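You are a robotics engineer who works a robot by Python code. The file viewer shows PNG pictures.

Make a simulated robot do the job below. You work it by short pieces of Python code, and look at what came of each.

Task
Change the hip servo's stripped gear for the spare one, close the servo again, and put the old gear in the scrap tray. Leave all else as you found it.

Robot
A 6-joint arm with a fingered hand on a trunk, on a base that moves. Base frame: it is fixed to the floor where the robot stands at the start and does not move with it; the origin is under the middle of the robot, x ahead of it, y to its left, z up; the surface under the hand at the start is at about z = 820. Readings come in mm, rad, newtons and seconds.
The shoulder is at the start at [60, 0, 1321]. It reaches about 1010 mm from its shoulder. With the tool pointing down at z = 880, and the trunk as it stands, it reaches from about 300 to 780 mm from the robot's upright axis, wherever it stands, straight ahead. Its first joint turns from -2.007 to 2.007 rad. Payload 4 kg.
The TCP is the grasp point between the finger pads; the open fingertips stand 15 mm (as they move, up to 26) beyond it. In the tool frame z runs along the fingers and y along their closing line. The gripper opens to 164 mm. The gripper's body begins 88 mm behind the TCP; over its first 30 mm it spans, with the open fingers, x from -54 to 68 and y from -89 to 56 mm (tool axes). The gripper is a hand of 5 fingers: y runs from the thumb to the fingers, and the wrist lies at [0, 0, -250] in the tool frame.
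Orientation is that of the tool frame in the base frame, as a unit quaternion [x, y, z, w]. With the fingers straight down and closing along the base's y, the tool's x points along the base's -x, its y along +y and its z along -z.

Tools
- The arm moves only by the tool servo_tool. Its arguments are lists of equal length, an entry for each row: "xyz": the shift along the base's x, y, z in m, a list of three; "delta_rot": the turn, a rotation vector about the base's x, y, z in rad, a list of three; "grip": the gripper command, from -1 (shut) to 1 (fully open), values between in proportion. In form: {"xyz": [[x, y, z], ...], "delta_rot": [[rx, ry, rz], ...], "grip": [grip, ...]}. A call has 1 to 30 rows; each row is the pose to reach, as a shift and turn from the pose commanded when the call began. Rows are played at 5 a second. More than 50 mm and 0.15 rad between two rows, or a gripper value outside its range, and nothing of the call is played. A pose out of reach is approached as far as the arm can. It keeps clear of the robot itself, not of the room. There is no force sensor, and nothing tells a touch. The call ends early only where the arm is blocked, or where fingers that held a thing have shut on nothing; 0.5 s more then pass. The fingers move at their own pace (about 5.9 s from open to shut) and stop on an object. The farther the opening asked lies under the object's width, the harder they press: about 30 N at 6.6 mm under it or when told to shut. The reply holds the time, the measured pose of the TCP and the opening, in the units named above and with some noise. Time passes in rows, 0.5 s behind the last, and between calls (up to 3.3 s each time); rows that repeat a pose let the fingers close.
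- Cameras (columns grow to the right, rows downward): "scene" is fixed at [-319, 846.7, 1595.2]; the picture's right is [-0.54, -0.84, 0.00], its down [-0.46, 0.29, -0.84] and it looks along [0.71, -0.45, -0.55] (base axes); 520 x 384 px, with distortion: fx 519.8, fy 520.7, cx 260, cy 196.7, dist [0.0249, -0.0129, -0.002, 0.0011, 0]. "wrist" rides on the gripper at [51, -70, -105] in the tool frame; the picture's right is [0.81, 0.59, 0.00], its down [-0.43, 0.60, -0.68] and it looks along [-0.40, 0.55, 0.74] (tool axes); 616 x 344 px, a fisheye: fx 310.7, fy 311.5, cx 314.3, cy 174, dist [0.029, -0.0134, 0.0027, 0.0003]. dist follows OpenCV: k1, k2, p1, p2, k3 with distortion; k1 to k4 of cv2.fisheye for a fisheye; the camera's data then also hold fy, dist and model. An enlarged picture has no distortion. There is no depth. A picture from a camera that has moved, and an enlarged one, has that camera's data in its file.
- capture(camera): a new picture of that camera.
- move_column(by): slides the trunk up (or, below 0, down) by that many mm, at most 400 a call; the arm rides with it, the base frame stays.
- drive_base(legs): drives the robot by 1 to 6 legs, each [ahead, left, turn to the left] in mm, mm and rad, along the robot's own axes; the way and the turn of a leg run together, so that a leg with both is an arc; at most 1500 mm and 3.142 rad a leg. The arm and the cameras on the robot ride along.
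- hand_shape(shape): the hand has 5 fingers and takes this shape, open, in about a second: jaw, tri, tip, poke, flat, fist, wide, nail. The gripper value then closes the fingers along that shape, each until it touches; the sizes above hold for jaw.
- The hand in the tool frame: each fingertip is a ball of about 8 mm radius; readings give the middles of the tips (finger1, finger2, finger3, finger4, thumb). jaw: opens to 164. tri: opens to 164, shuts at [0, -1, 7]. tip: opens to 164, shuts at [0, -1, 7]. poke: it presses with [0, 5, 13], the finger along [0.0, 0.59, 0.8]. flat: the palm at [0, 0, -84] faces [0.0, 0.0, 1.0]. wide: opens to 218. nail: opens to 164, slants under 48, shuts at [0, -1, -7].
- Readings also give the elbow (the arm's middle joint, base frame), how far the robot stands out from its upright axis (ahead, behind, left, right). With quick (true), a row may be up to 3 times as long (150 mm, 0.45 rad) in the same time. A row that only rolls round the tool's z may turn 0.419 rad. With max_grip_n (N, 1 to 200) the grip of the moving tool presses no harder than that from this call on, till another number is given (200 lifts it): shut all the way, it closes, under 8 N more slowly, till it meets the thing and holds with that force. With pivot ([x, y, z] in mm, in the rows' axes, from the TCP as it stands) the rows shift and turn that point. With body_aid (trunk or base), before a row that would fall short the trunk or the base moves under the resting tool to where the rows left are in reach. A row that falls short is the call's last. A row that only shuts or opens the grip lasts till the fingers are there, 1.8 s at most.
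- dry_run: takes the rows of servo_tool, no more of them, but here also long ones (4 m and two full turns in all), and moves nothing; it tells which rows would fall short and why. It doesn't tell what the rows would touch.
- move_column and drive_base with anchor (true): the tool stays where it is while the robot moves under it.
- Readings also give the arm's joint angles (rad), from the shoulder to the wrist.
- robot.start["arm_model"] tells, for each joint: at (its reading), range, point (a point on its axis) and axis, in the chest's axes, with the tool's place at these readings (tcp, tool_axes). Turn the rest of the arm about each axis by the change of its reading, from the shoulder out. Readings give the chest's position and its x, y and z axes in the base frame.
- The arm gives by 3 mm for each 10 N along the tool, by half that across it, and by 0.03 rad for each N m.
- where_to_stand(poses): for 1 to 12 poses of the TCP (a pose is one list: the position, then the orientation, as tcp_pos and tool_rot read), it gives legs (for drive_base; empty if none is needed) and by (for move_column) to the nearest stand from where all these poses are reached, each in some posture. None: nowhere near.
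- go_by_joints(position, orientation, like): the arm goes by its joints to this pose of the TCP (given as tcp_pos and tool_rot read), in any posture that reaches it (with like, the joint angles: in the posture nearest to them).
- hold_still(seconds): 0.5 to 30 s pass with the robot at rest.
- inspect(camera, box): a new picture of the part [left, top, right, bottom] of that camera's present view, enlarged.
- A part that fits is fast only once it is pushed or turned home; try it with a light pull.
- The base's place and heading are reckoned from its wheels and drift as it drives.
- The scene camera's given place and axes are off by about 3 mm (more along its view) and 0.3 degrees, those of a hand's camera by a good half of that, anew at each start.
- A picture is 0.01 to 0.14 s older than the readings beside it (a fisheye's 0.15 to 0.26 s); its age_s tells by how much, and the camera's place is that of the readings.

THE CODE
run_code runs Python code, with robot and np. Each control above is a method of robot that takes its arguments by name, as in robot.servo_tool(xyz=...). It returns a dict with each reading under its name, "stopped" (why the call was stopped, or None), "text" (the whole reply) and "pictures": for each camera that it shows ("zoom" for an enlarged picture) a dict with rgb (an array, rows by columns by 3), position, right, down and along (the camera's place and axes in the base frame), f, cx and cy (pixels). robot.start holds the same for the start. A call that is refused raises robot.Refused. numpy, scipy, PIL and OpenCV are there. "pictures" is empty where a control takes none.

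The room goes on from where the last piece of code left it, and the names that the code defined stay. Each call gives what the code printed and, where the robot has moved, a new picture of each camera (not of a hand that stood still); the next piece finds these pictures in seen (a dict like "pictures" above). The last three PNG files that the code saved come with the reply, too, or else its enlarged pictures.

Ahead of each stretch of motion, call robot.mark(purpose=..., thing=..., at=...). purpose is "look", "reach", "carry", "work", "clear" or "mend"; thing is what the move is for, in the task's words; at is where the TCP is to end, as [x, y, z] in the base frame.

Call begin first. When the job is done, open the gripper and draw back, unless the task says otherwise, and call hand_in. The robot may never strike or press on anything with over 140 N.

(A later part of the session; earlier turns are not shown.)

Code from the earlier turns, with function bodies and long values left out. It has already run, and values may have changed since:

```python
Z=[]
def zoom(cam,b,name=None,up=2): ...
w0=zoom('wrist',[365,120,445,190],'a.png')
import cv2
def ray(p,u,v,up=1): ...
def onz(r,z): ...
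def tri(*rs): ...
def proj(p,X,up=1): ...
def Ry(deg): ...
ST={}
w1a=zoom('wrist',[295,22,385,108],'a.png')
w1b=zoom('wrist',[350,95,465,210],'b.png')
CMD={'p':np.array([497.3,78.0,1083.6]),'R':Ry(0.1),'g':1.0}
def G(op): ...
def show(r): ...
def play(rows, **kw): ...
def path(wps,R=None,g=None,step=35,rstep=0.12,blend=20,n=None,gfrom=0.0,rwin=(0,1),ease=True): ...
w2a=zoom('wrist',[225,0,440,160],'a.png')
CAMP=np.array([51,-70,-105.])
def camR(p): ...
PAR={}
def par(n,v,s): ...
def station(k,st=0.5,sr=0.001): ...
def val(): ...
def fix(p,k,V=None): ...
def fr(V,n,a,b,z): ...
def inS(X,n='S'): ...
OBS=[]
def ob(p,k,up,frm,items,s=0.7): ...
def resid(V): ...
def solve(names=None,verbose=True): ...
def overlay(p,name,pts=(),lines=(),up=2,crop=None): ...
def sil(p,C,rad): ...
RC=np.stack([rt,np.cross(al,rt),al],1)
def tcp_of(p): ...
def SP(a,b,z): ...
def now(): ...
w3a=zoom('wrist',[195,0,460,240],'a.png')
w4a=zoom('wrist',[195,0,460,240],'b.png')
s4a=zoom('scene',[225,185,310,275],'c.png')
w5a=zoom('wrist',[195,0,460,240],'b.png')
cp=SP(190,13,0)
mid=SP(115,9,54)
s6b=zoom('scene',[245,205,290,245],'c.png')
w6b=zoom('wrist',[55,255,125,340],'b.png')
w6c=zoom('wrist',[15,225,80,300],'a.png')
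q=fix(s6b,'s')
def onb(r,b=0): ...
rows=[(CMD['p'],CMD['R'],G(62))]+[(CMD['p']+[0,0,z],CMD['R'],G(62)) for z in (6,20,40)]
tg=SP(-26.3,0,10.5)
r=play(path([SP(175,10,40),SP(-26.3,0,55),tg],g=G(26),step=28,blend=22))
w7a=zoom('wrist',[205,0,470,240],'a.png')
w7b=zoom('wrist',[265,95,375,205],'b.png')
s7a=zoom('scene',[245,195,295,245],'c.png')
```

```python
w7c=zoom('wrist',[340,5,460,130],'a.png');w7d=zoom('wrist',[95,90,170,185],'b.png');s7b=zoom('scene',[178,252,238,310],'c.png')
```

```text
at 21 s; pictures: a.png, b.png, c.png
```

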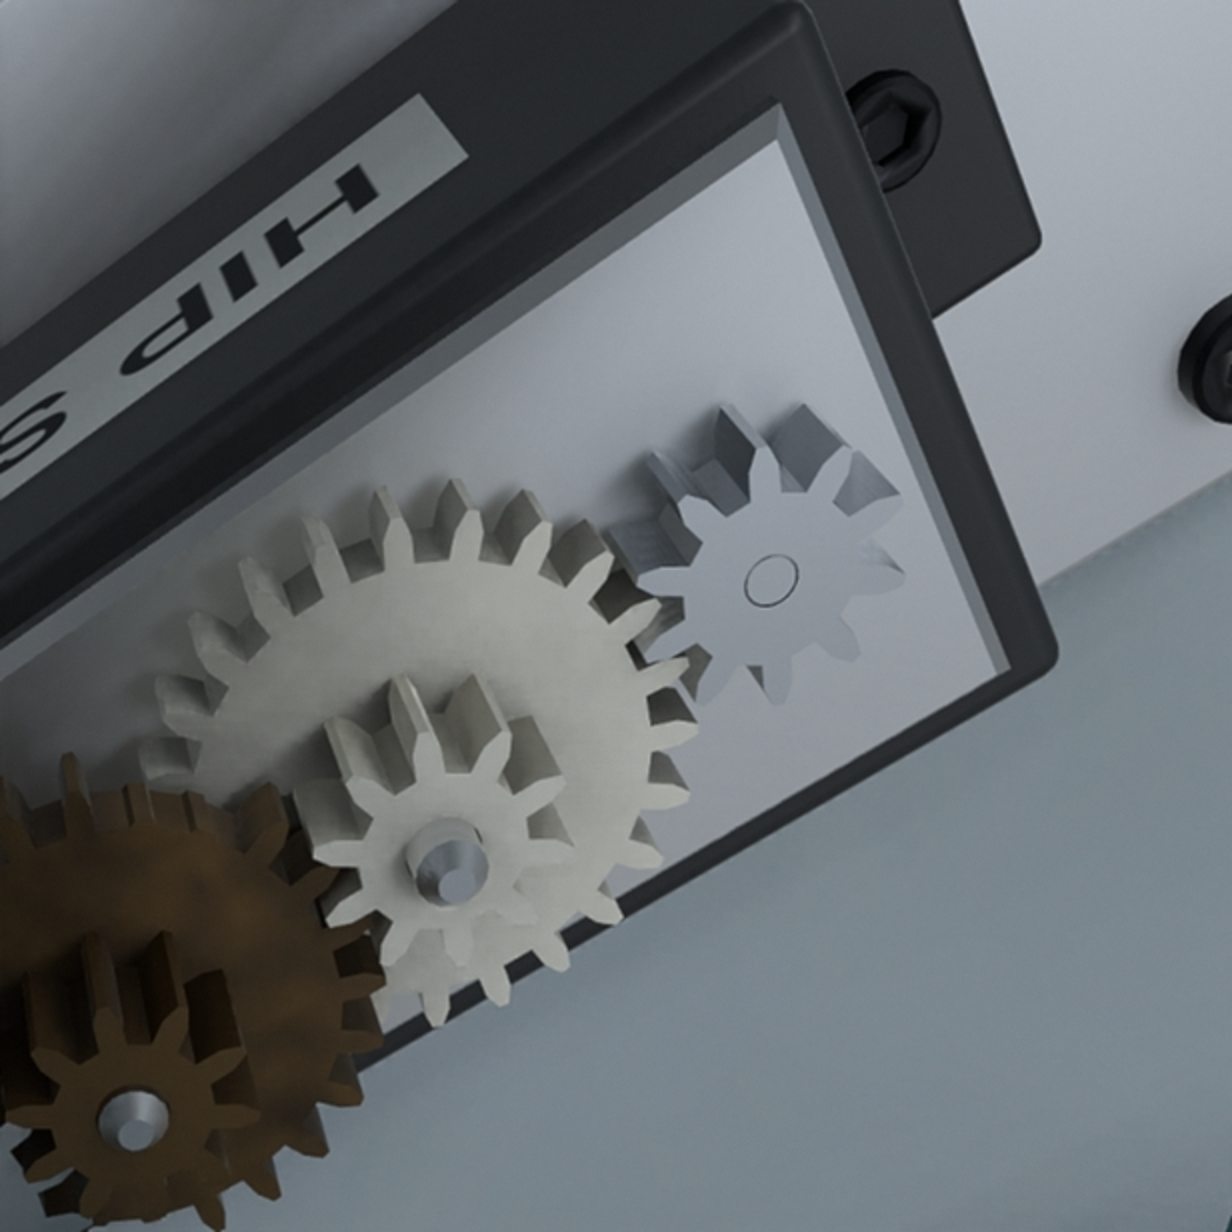

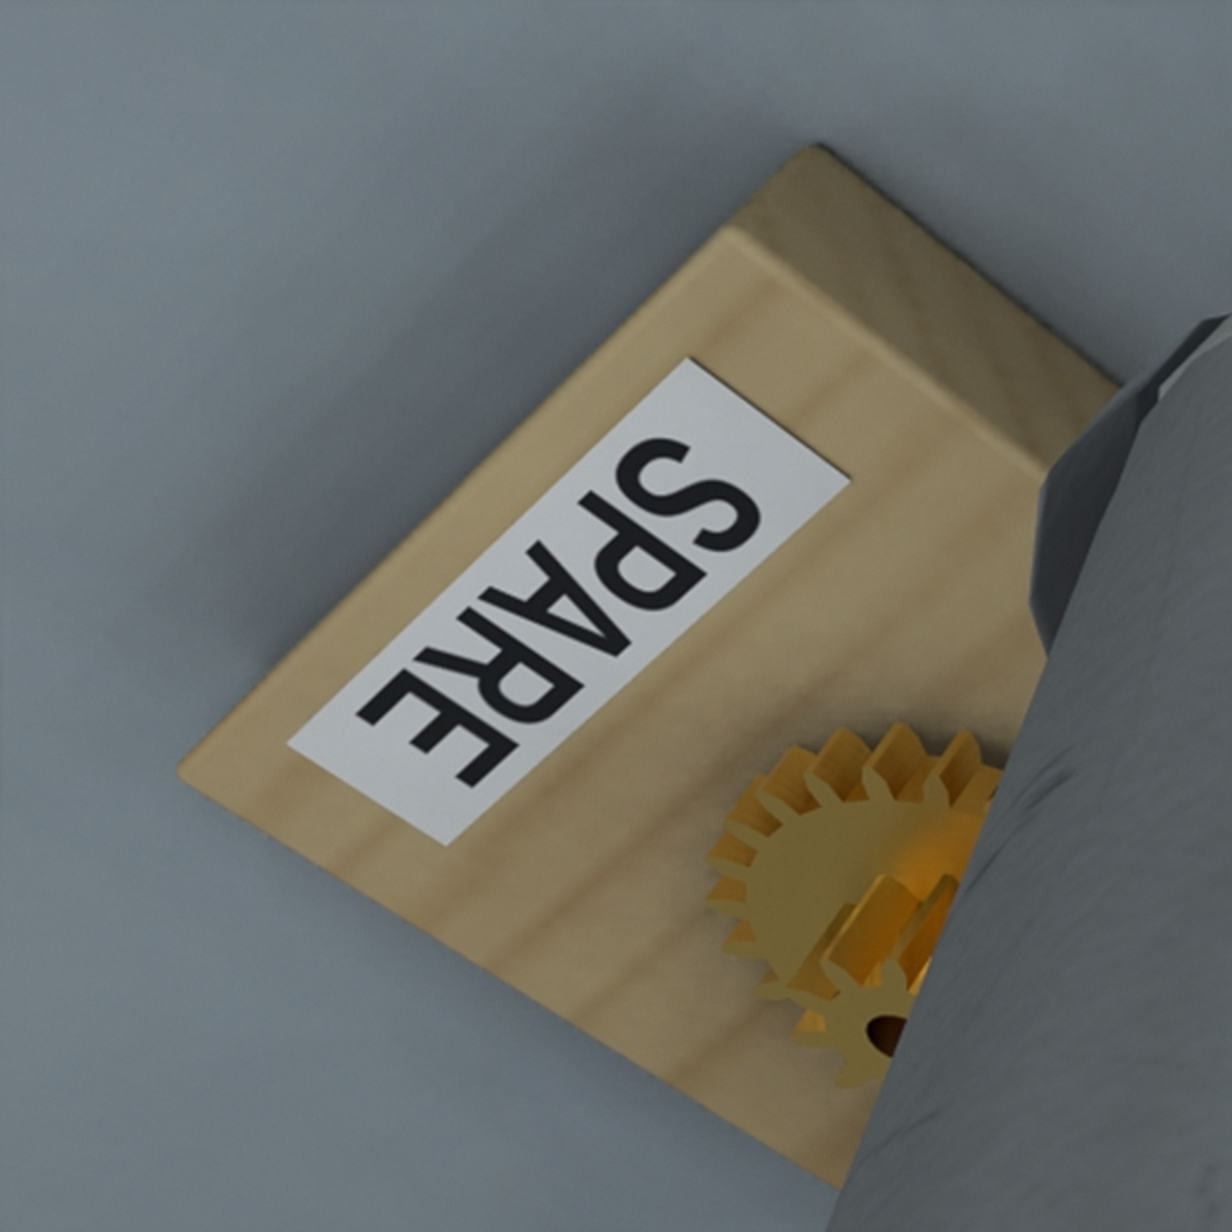

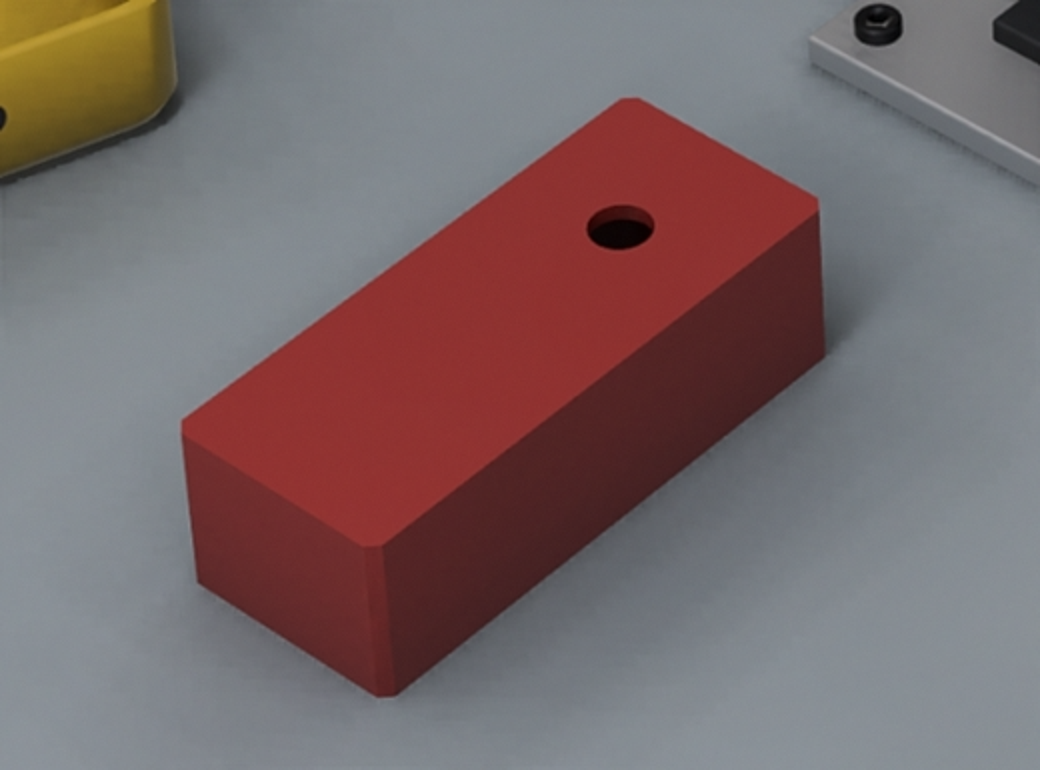

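```python
for n,v in dict(aw=16.7,ab=-4.75,am=38.2,zwp=-9.4,zbp=-4.4,zm=-21,Ld=48,Wd=18,zd=-29,La=33,Lb=-22.3,z1=-62,z2=-45,Ka=25,Kb1=-30,Kb2=-17,Kz=0.3,Ea=60,Ez=-58).items(): par(n,v,20)
for k in (3,4,5,6,7): station(k)
LBL=['La,Lb,z1','La,Lb,z2','-La,Lb,z2','-La,Lb,z1'];KL=['Ka,Kb1,Kz','Ka,Kb2,Kz','-Ka,Kb2,Kz','-Ka,Kb1,Kz']
ob(w7a,7,2,'S',list(zip(LBL,[(787,149),(810,181),(349,519),(358,468)]))+[('am,0,zm',(959,391)),('sa_,sb_,sz',(1203,281)),('-sa_,sb_,sz',(380,781)),('-Lp,Wp,zp',(377,822))])
ob(w7c,7,2,'S',[('am,0,zm',(771,580)),('aw,0,zwp',(456,886)),('ab,0,zbp',(134,1135)),('Ld,-Wd,zd',(776,140)),('Ld,Wd,zd',(996,671)),(LBL[0],(420,93)),(LBL[1],(469,156))])
ob(w7b,7,2,'S',[('sa,0,sh',(556,758)),('ab,0,zbp',(971,271))],1)
ob(w7d,7,2,'B',list(zip(KL,[(688,358),(851,482),(446,846),(287,744)])),1)
ob(w1a,1,2,'B',list(zip(KL,[(1007,600),(930,693),(517,381),(592,278)])))
ob(w0,0,2,'B',list(zip(KL,[(943,606),(865,672),(534,455),(613,383)])))
ob(Z[2],'s',1,'B',list(zip(KL,[(296,279),(259,262),(363,177),(400,192)])))
ob(w6c,6,2,'B',list(zip(KL,[(409,457),(528,492),(410,609),(294,577)]))+[('Ba,Bb,Bg',(629,738))],1)
ob(w6b,6,2,'S',[('aw,0,zwp',(864,566)),('ab,0,zbp',(690,706)),('sa,0,sh',(408,1012)),('Ld,-Wd,zd',(974,99)),(LBL[2],(551,227))],1.3)
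ob(w1b,1,2,'S',[(LBL[1],(944,726)),(LBL[2],(622,506)),(LBL[3],(594,440))])
ob(w2a,2,2,'S',[(LBL[0],(652,232)),(LBL[1],(660,263))])
ob(w3a,3,2,'S',[(LBL[0],(651,298)),(LBL[1],(658,343)),('Lc-ch,-Wc,0',(845,411)),('Lc,Wc-ch,0',(1051,734)),('Lc-ch,Wc,0',(1040,757)),('-Lc+ch,Wc,0',(327,1106)),('-Lc,Wc-ch,0',(304,1104)),('sa,0,sh',(331,1018)),('Lp,Wp,zp',(1168,419)),('sa_,sb_,sz',(1097,414))])
ob(w4a,4,2,'S',[(LBL[0],(655,304)),(LBL[1],(663,349)),('sa,0,sh',(331,1034)),('Lp,Wp,zp',(1178,427)),('sa_,sb_,sz',(1106,420))])
ob(w5a,5,2,'S',list(zip(LBL,[(631,181),(636,211),(289,480),(303,443)]))+[('Lp,Wp,zp',(1055,292)),('sa_,sb_,sz',(995,286)),('Ld,-Wd,zd',(736,203))])
ob(s6b,'s',2,'S',[('sa,0,sh',(634,89)),('ab,0,zbp',(521,280)),('aw,0,zwp',(408,398)),('am,0,zm',(293,560)),(LBL[2],(816,488)),(LBL[3],(812,594)),('Ld,-Wd,zd',(359,711))],0.7)
ob(s4a,'s',2,'S',list(zip(LBL,[(491,557),(490,510),(650,388),(649,435)])),0.7)
solve()
def truepose(p,k):
    q=fix(p,k);V=val();Rc=camR(q)@cv2.Rodrigues(V['wr'])[0].T;t=q['position']-Rc@V['wt'];Rt=Rc@RC.T;return t-Rt@CAMP,Rt
print(inS(truepose(w7a,7)[0]),inS(tcp_of(w7a)[0]),inS(CMD['p']))
res=resid(val()).reshape(-1,2)
for o,e in zip(OBS,res):
    if np.abs(e).max()>2.5: print(o[1],o[6],e)
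```

```text
wt [-0.2321, -2.2033, -3.7902] +- [0.7658, 1.6325, 1.7839]
wr [0.0003, -0.0006, -0.0001] +- [0.0009, 0.0014, 0.0015]
st [-10.6075, 7.821, -6.3911] +- [3.1801, 2.4698, 2.9992]
sr [-0.0029, -0.0011, 0.0022] +- [0.0013, 0.0019, 0.0021]
S [485.7727, 320.4566, 896.3533] +- [0.7465, 0.6489, 2.2641]
Syaw [0.3274] +- [0.002]
B [507.3552, 147.0852, 829.7014] +- [0.6853, 0.6253, 2.301]
Byaw [0.327] +- [0.0021]
Lc [52.3017] +- [0.1482]
Wc [22.1971] +- [0.0767]
ch [2.0139] +- [0.0616]
Hc [32.0638] +- [0.3949]
sa [-26.6019] +- [0.1245]
sh [11.7331] +- [0.1339]
Lp [85.0852] +- [0.2158]
Wp [39.7658] +- [0.1302]
zp [-72.7084] +- [0.2156]
sa_ [76.5628] +- [0.1951]
sb_ [31.0454] +- [0.1145]
sz [-69.541] +- [0.2096]
Bh [34.8228] +- [0.0872]
Bs [28.2176] +- [0.1031]
Bz [2.0535] +- [0.2043]
Ba [-0.0041] +- [0.1506]
Bb [5.1073] +- [0.1351]
Bg [14.3983] +- [0.2055]
Bt [11.8029] +- [0.2801]
t0 [-1.5949, 1.6618, -0.0992] +- [0.8762, 0.7964, 0.4293]
r0 [-0.0001, 0.0004, 0.0002] +- [0.0008, 0.0009, 0.0012]
t1 [0.1074, -0.3369, -0.3593] +- [0.4876, 0.5141, 0.401]
r1 [-0.001, -0.0001, 0.0004] +- [0.0009, 0.0009, 0.0007]
t2 [-0.0113, -0.2202, 0.3135] +- [0.2731, 0.2904, 0.3116]
r2 [-0.0003, -0.0, 0.0008] +- [0.0008, 0.0009, 0.0008]
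aw [16.5953] +- [0.1045]
ab [-5.0601] +- [0.0964]
am [38.2459] +- [0.1247]
zwp [-10.0169] +- [0.1574]
zbp [-4.6821] +- [0.1486]
zm [-21.1507] +- [0.1737]
Ld [47.8928] +- [0.1357]
Wd [17.6419] +- [0.0753]
zd [-29.172] +- [0.1606]
La [35.2519] +- [0.0997]
Lb [-22.3228] +- [0.0779]
z1 [-58.4371] +- [0.2218]
z2 [-42.3369] +- [0.1704]
Ka [25.103] +- [0.0705]
Kb1 [-31.4381] +- [0.1089]
Kb2 [-20.4677] +- [0.0988]
Kz [0.6593] +- [0.1566]
Ea [60.0] +- [20.0]
Ez [-58.0] +- [20.0]
t3 [0.2523, 1.7814, 1.3914] +- [0.2592, 0.2943, 0.3165]
r3 [0.0011, -0.0008, 0.0005] +- [0.0009, 0.0009, 0.0008]
t4 [-0.4293, 0.204, -0.64] +- [0.2757, 0.2844, 0.3341]
r4 [0.0005, 0.0002, -0.0001] +- [0.0009, 0.0009, 0.0009]
t5 [0.4373, -0.2862, -2.1592] +- [0.3031, 0.3043, 0.5097]
r5 [-0.0, -0.0001, -0.0007] +- [0.0009, 0.0009, 0.0009]
t6 [0.0185, -0.0483, 1.1717] +- [0.4035, 0.4268, 0.4539]
r6 [-0.0009, -0.001, 0.0004] +- [0.0008, 0.001, 0.0008]
t7 [-0.2673, -0.479, 0.0648] +- [0.271, 0.2901, 0.2878]
r7 [-0.0003, 0.0006, -0.0015] +- [0.0007, 0.0009, 0.0007]
rms 0.7561440988992693 max 4.318301214772476
[-27.49   1.26  10.46] [-27.     1.82  10.44] [-27.14   1.09  11.54]
s Lc-ch/2,-Wc+ch/2,0 [-2.66  0.64]
at 21 s; pictures: none, as the robot has not moved
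```

```python
par('wt',[-0.4,-0.66,-1.83],0.05)
for k in range(1,8): PAR[f't{k}'][2]=np.array([.8,.8,1.2]);PAR[f'r{k}'][2]=np.ones(3)*0.0015
solve(verbose=['wt','wr','S','Syaw','B','Lc','Wc','sa','ab','aw','am','sh','zbp','zwp','zd','Bg','Bt']+[f't{k}' for k in range(8)])
T,Rt=truepose(w7a,7);print(inS(T),inS(CMD['p']))
def nomtips(op): 
    rr=op/2+8;return [np.array([rr*np.cos(a),rr*np.sin(a),7]) for a in np.radians([54,126,-90])]
tips=[T+Rt@t for t in nomtips(25.5)]
q=fix(w7a,7);overlay(q,'a.png',pts=[T+Rt@[0,0,z] for z in(-2,7,18)],lines=[sil(q,t,8.9) for t in tips],up=4,crop=(500,1000,1700,2100))
q=fix(s7a,'s');overlay(q,'b.png',pts=[T+Rt@[0,0,z] for z in(-2,7,18)],lines=[sil(q,t,8.9) for t in tips])
```

```text
wt [-0.4002, -0.6617, -1.8326] +- [0.0499, 0.05, 0.05]
wr [0.0008, -0.0008, 0.0007] +- [0.001, 0.0013, 0.0015]
S [487.5043, 319.8131, 897.0886] +- [0.3916, 0.3947, 0.629]
Syaw [0.3263] +- [0.0019]
B [508.8082, 147.4024, 830.7075] +- [0.5298, 0.5364, 0.7503]
Lc [51.9954] +- [0.1348]
Wc [22.0753] +- [0.0727]
sa [-26.4575] +- [0.1239]
sh [11.67] +- [0.1362]
Bg [14.3392] +- [0.2052]
Bt [11.7367] +- [0.2801]
t0 [-1.4854, 1.7837, -0.2239] +- [1.0609, 1.1418, 0.456]
t1 [0.2906, -0.9074, -0.6761] +- [0.6383, 0.7533, 0.6218]
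t2 [-0.05, -0.1117, 0.5342] +- [0.3856, 0.4046, 0.5257]
aw [16.474] +- [0.1029]
ab [-5.0517] +- [0.0993]
am [37.9999] +- [0.117]
zwp [-9.9828] +- [0.1599]
zbp [-4.6676] +- [0.1513]
zd [-29.0671] +- [0.1654]
t3 [0.1786, 1.8531, 2.0019] +- [0.3637, 0.3957, 0.5299]
t4 [-0.4431, 0.2328, -0.1907] +- [0.387, 0.4026, 0.5477]
t5 [0.5762, -0.2803, -2.6171] +- [0.4279, 0.4348, 0.6372]
t6 [-0.088, -0.3528, 2.2685] +- [0.5642, 0.6015, 0.6513]
t7 [-0.2764, -0.204, 0.5116] +- [0.3722, 0.3732, 0.5205]
rms 0.6640993507462302 max 2.768461732526409
[-26.09  -0.12  10.15] [-25.97  -0.31  10.81]
at 21 s; pictures: a.png, b.png
```

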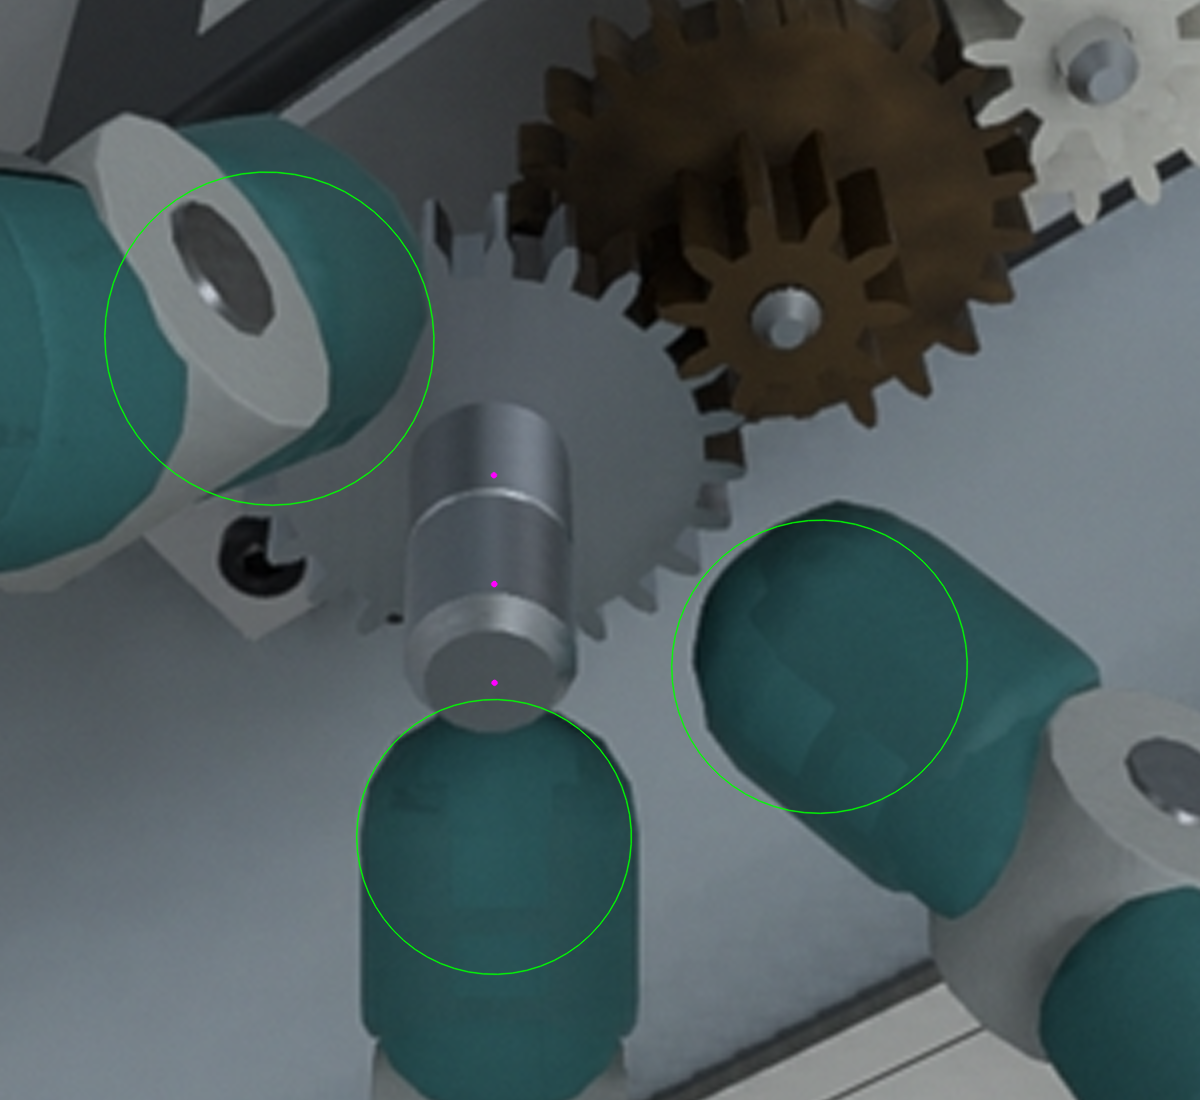

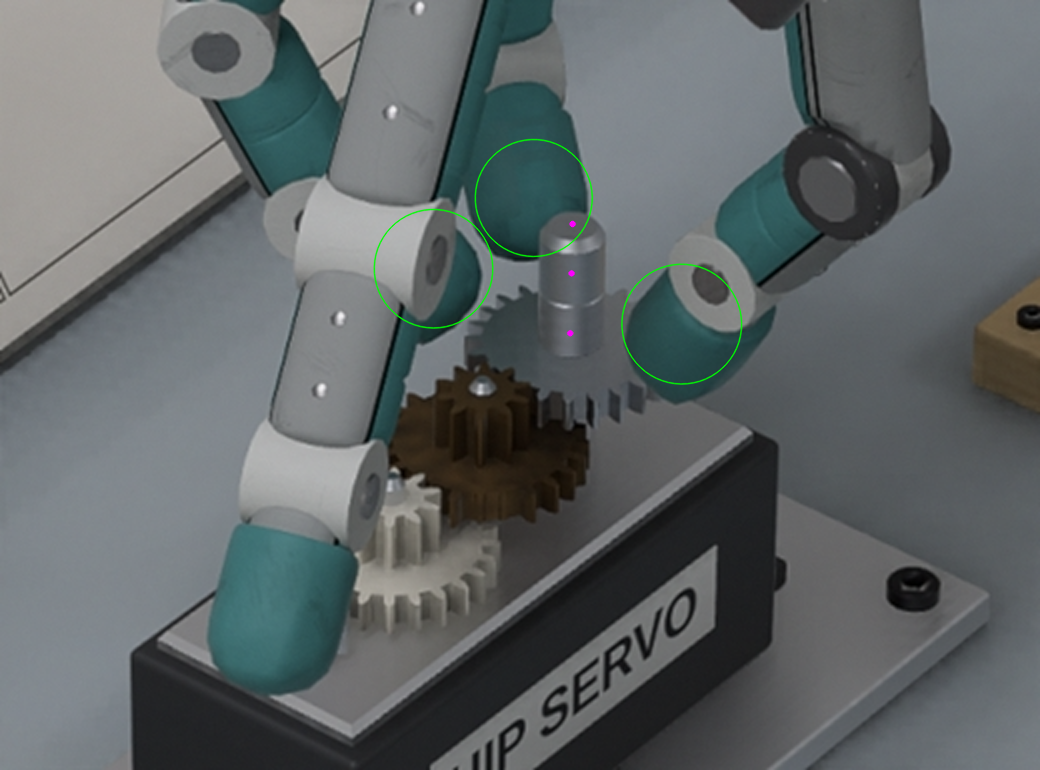

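```python
r=play([(CMD['p'],CMD['R'],-1)]*2,max_grip_n=12);ST[8]=r;now()
w8a=zoom('wrist',[205,0,470,240],'a.png');w8b=zoom('wrist',[265,95,375,205],'b.png');s8a=zoom('scene',[245,195,295,245],'c.png')
```

```text
t 22.4 tcp [496.3, 296.7, 907.2] cmd [495.54 295.11 907.89] roterr [ 0.09 -0.07 -0.09] open 3.3 stopped None
 tips [[6.2, 8.4, 6.5], [-7.3, 10.5, 6.5], [0.7, -8.6, 6.8]] chest z 1321.5
T [496.01 295.45 906.65] inS [-25.8    0.24   9.56] cmd-T [-0.47 -0.34  1.25] rot vs level [ 0.09 -0.2   0.02]
at 22 s; pictures: scene, wrist, a.png, b.png, c.png
```

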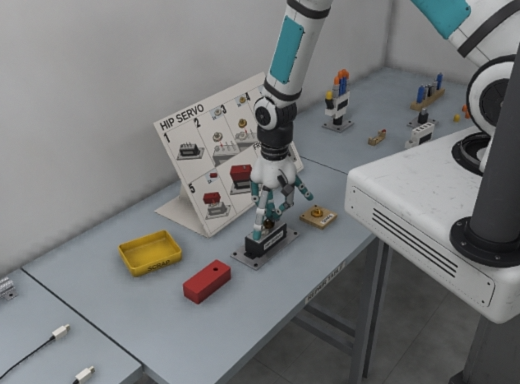

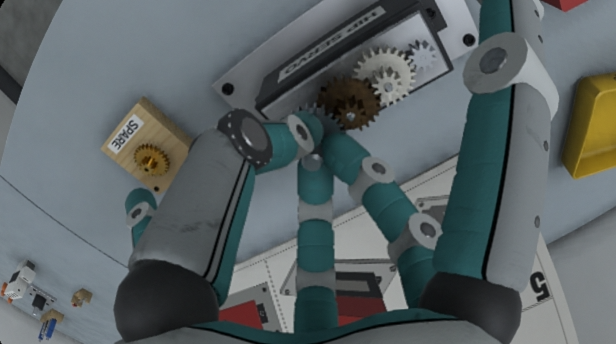

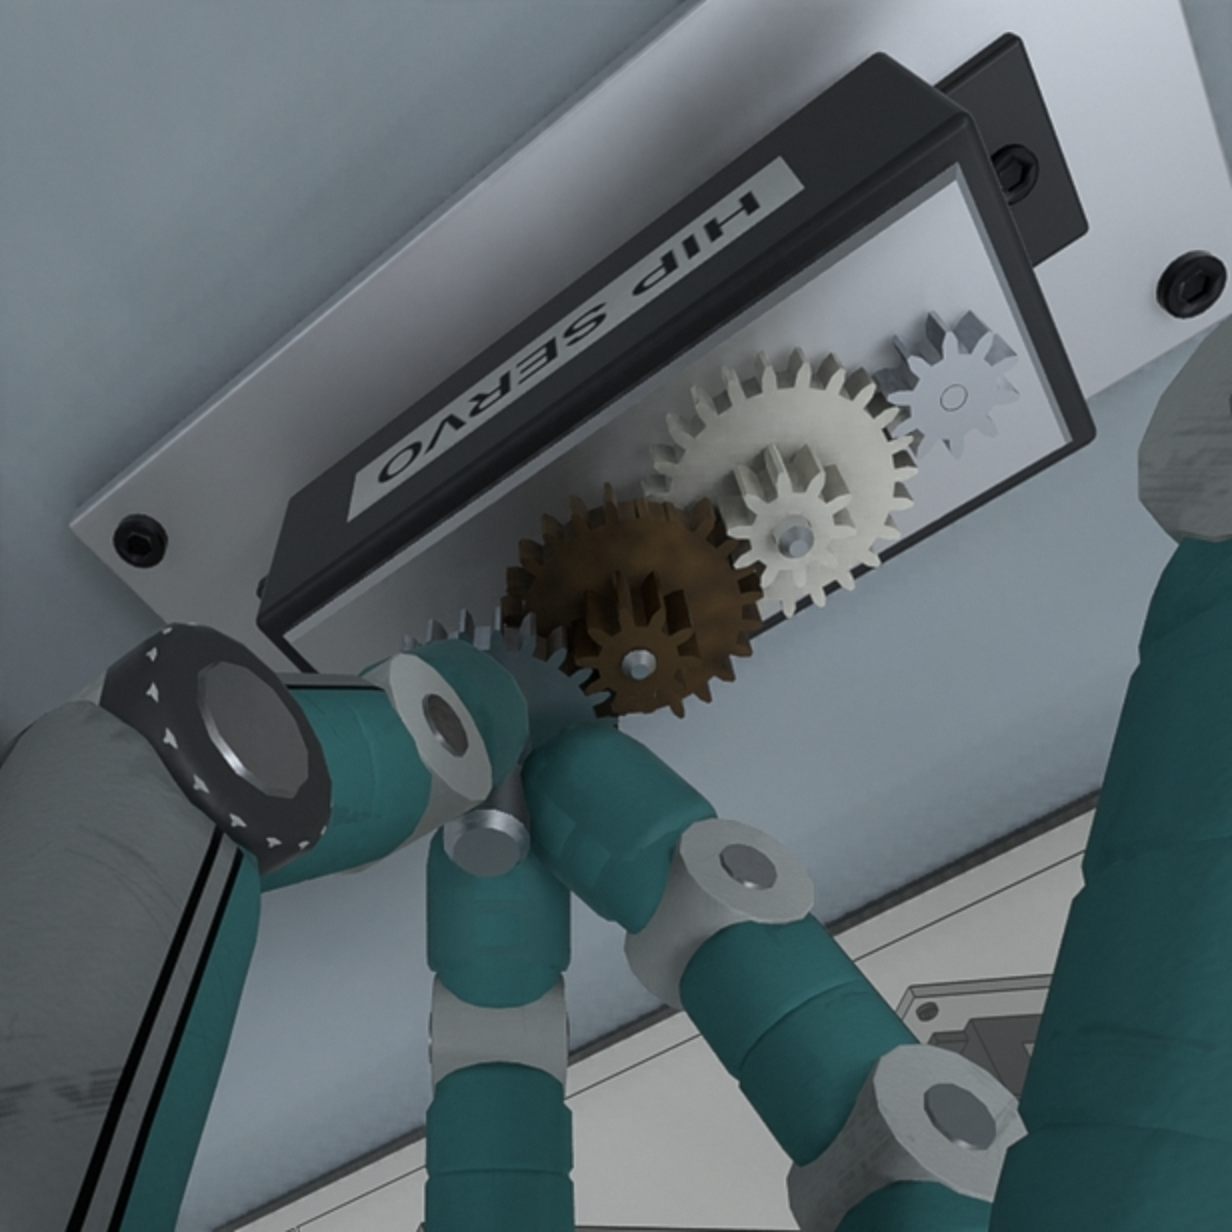

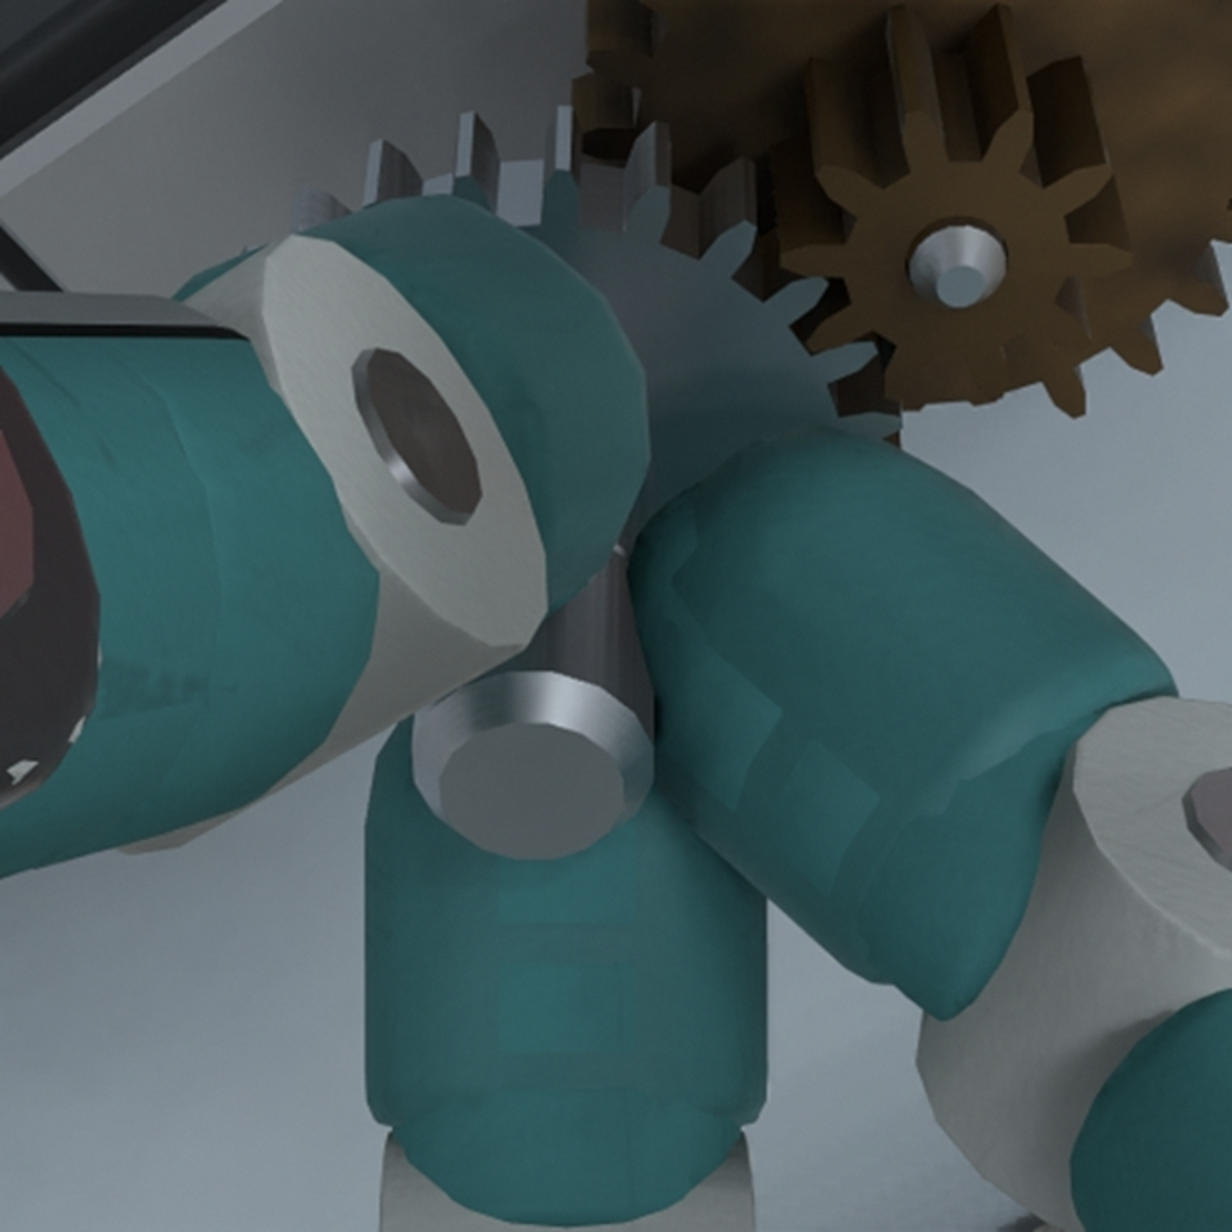

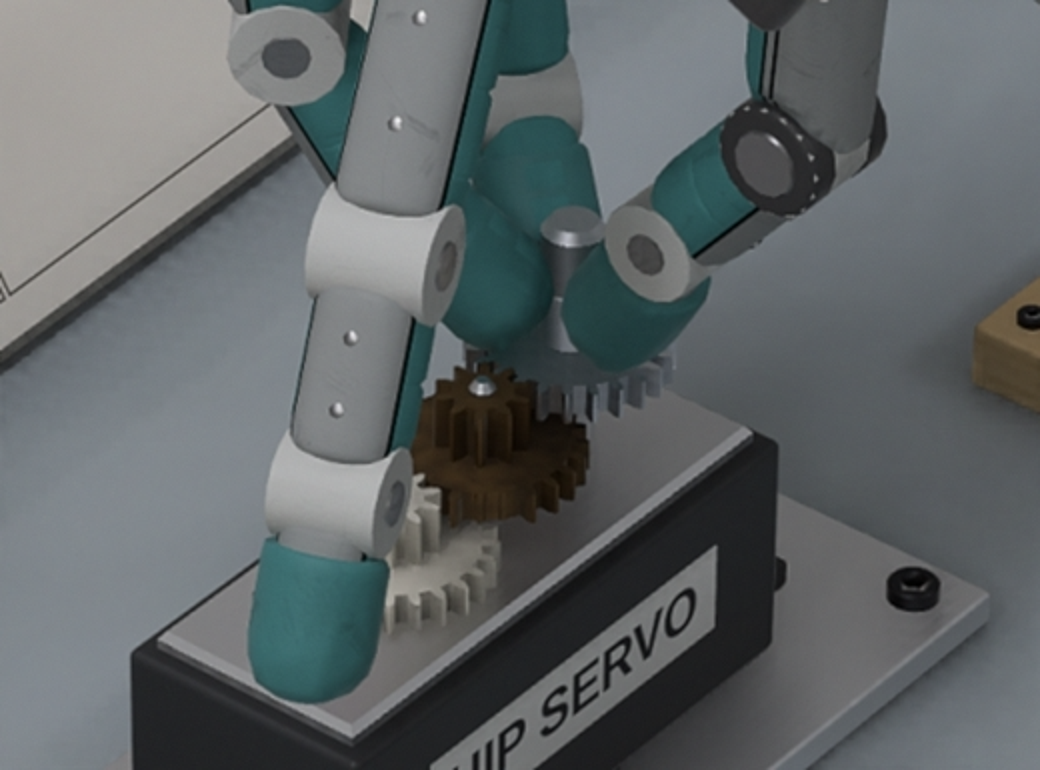

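```python
OUT_GRASP=dict(CMD);p0=CMD['p'].copy()
robot.mark(purpose='work',thing='output gear',at=(p0+[0,0,26]).tolist())
r=play([(p0+[0,0,z],CMD['R'],CMD['g']) for z in (2,5,9,14,20,26)]);ST[9]=r;now()
w9a=zoom('wrist',[205,0,470,240],'a.png');w9b=zoom('wrist',[265,75,375,185],'b.png');s9a=zoom('scene',[245,195,295,245],'c.png')
```

```text
t 24.0 tcp [497.0, 294.9, 935.6] cmd [495.54 295.11 933.89] roterr [ 0.12 -0.23 -0.09] open 3.5 stopped None
 tips [[5.7, 7.2, 7.0], [-8.5, 9.4, 8.5], [0.7, -8.6, 6.8]] chest z 1321.5
T [495.54 293.21 933.92] inS [-27.77  -0.92  36.84] cmd-T [-0.    1.9  -0.03] rot vs level [ 0.14 -0.13 -0.07]
at 24 s; pictures: scene, wrist, a.png, b.png, c.png
```

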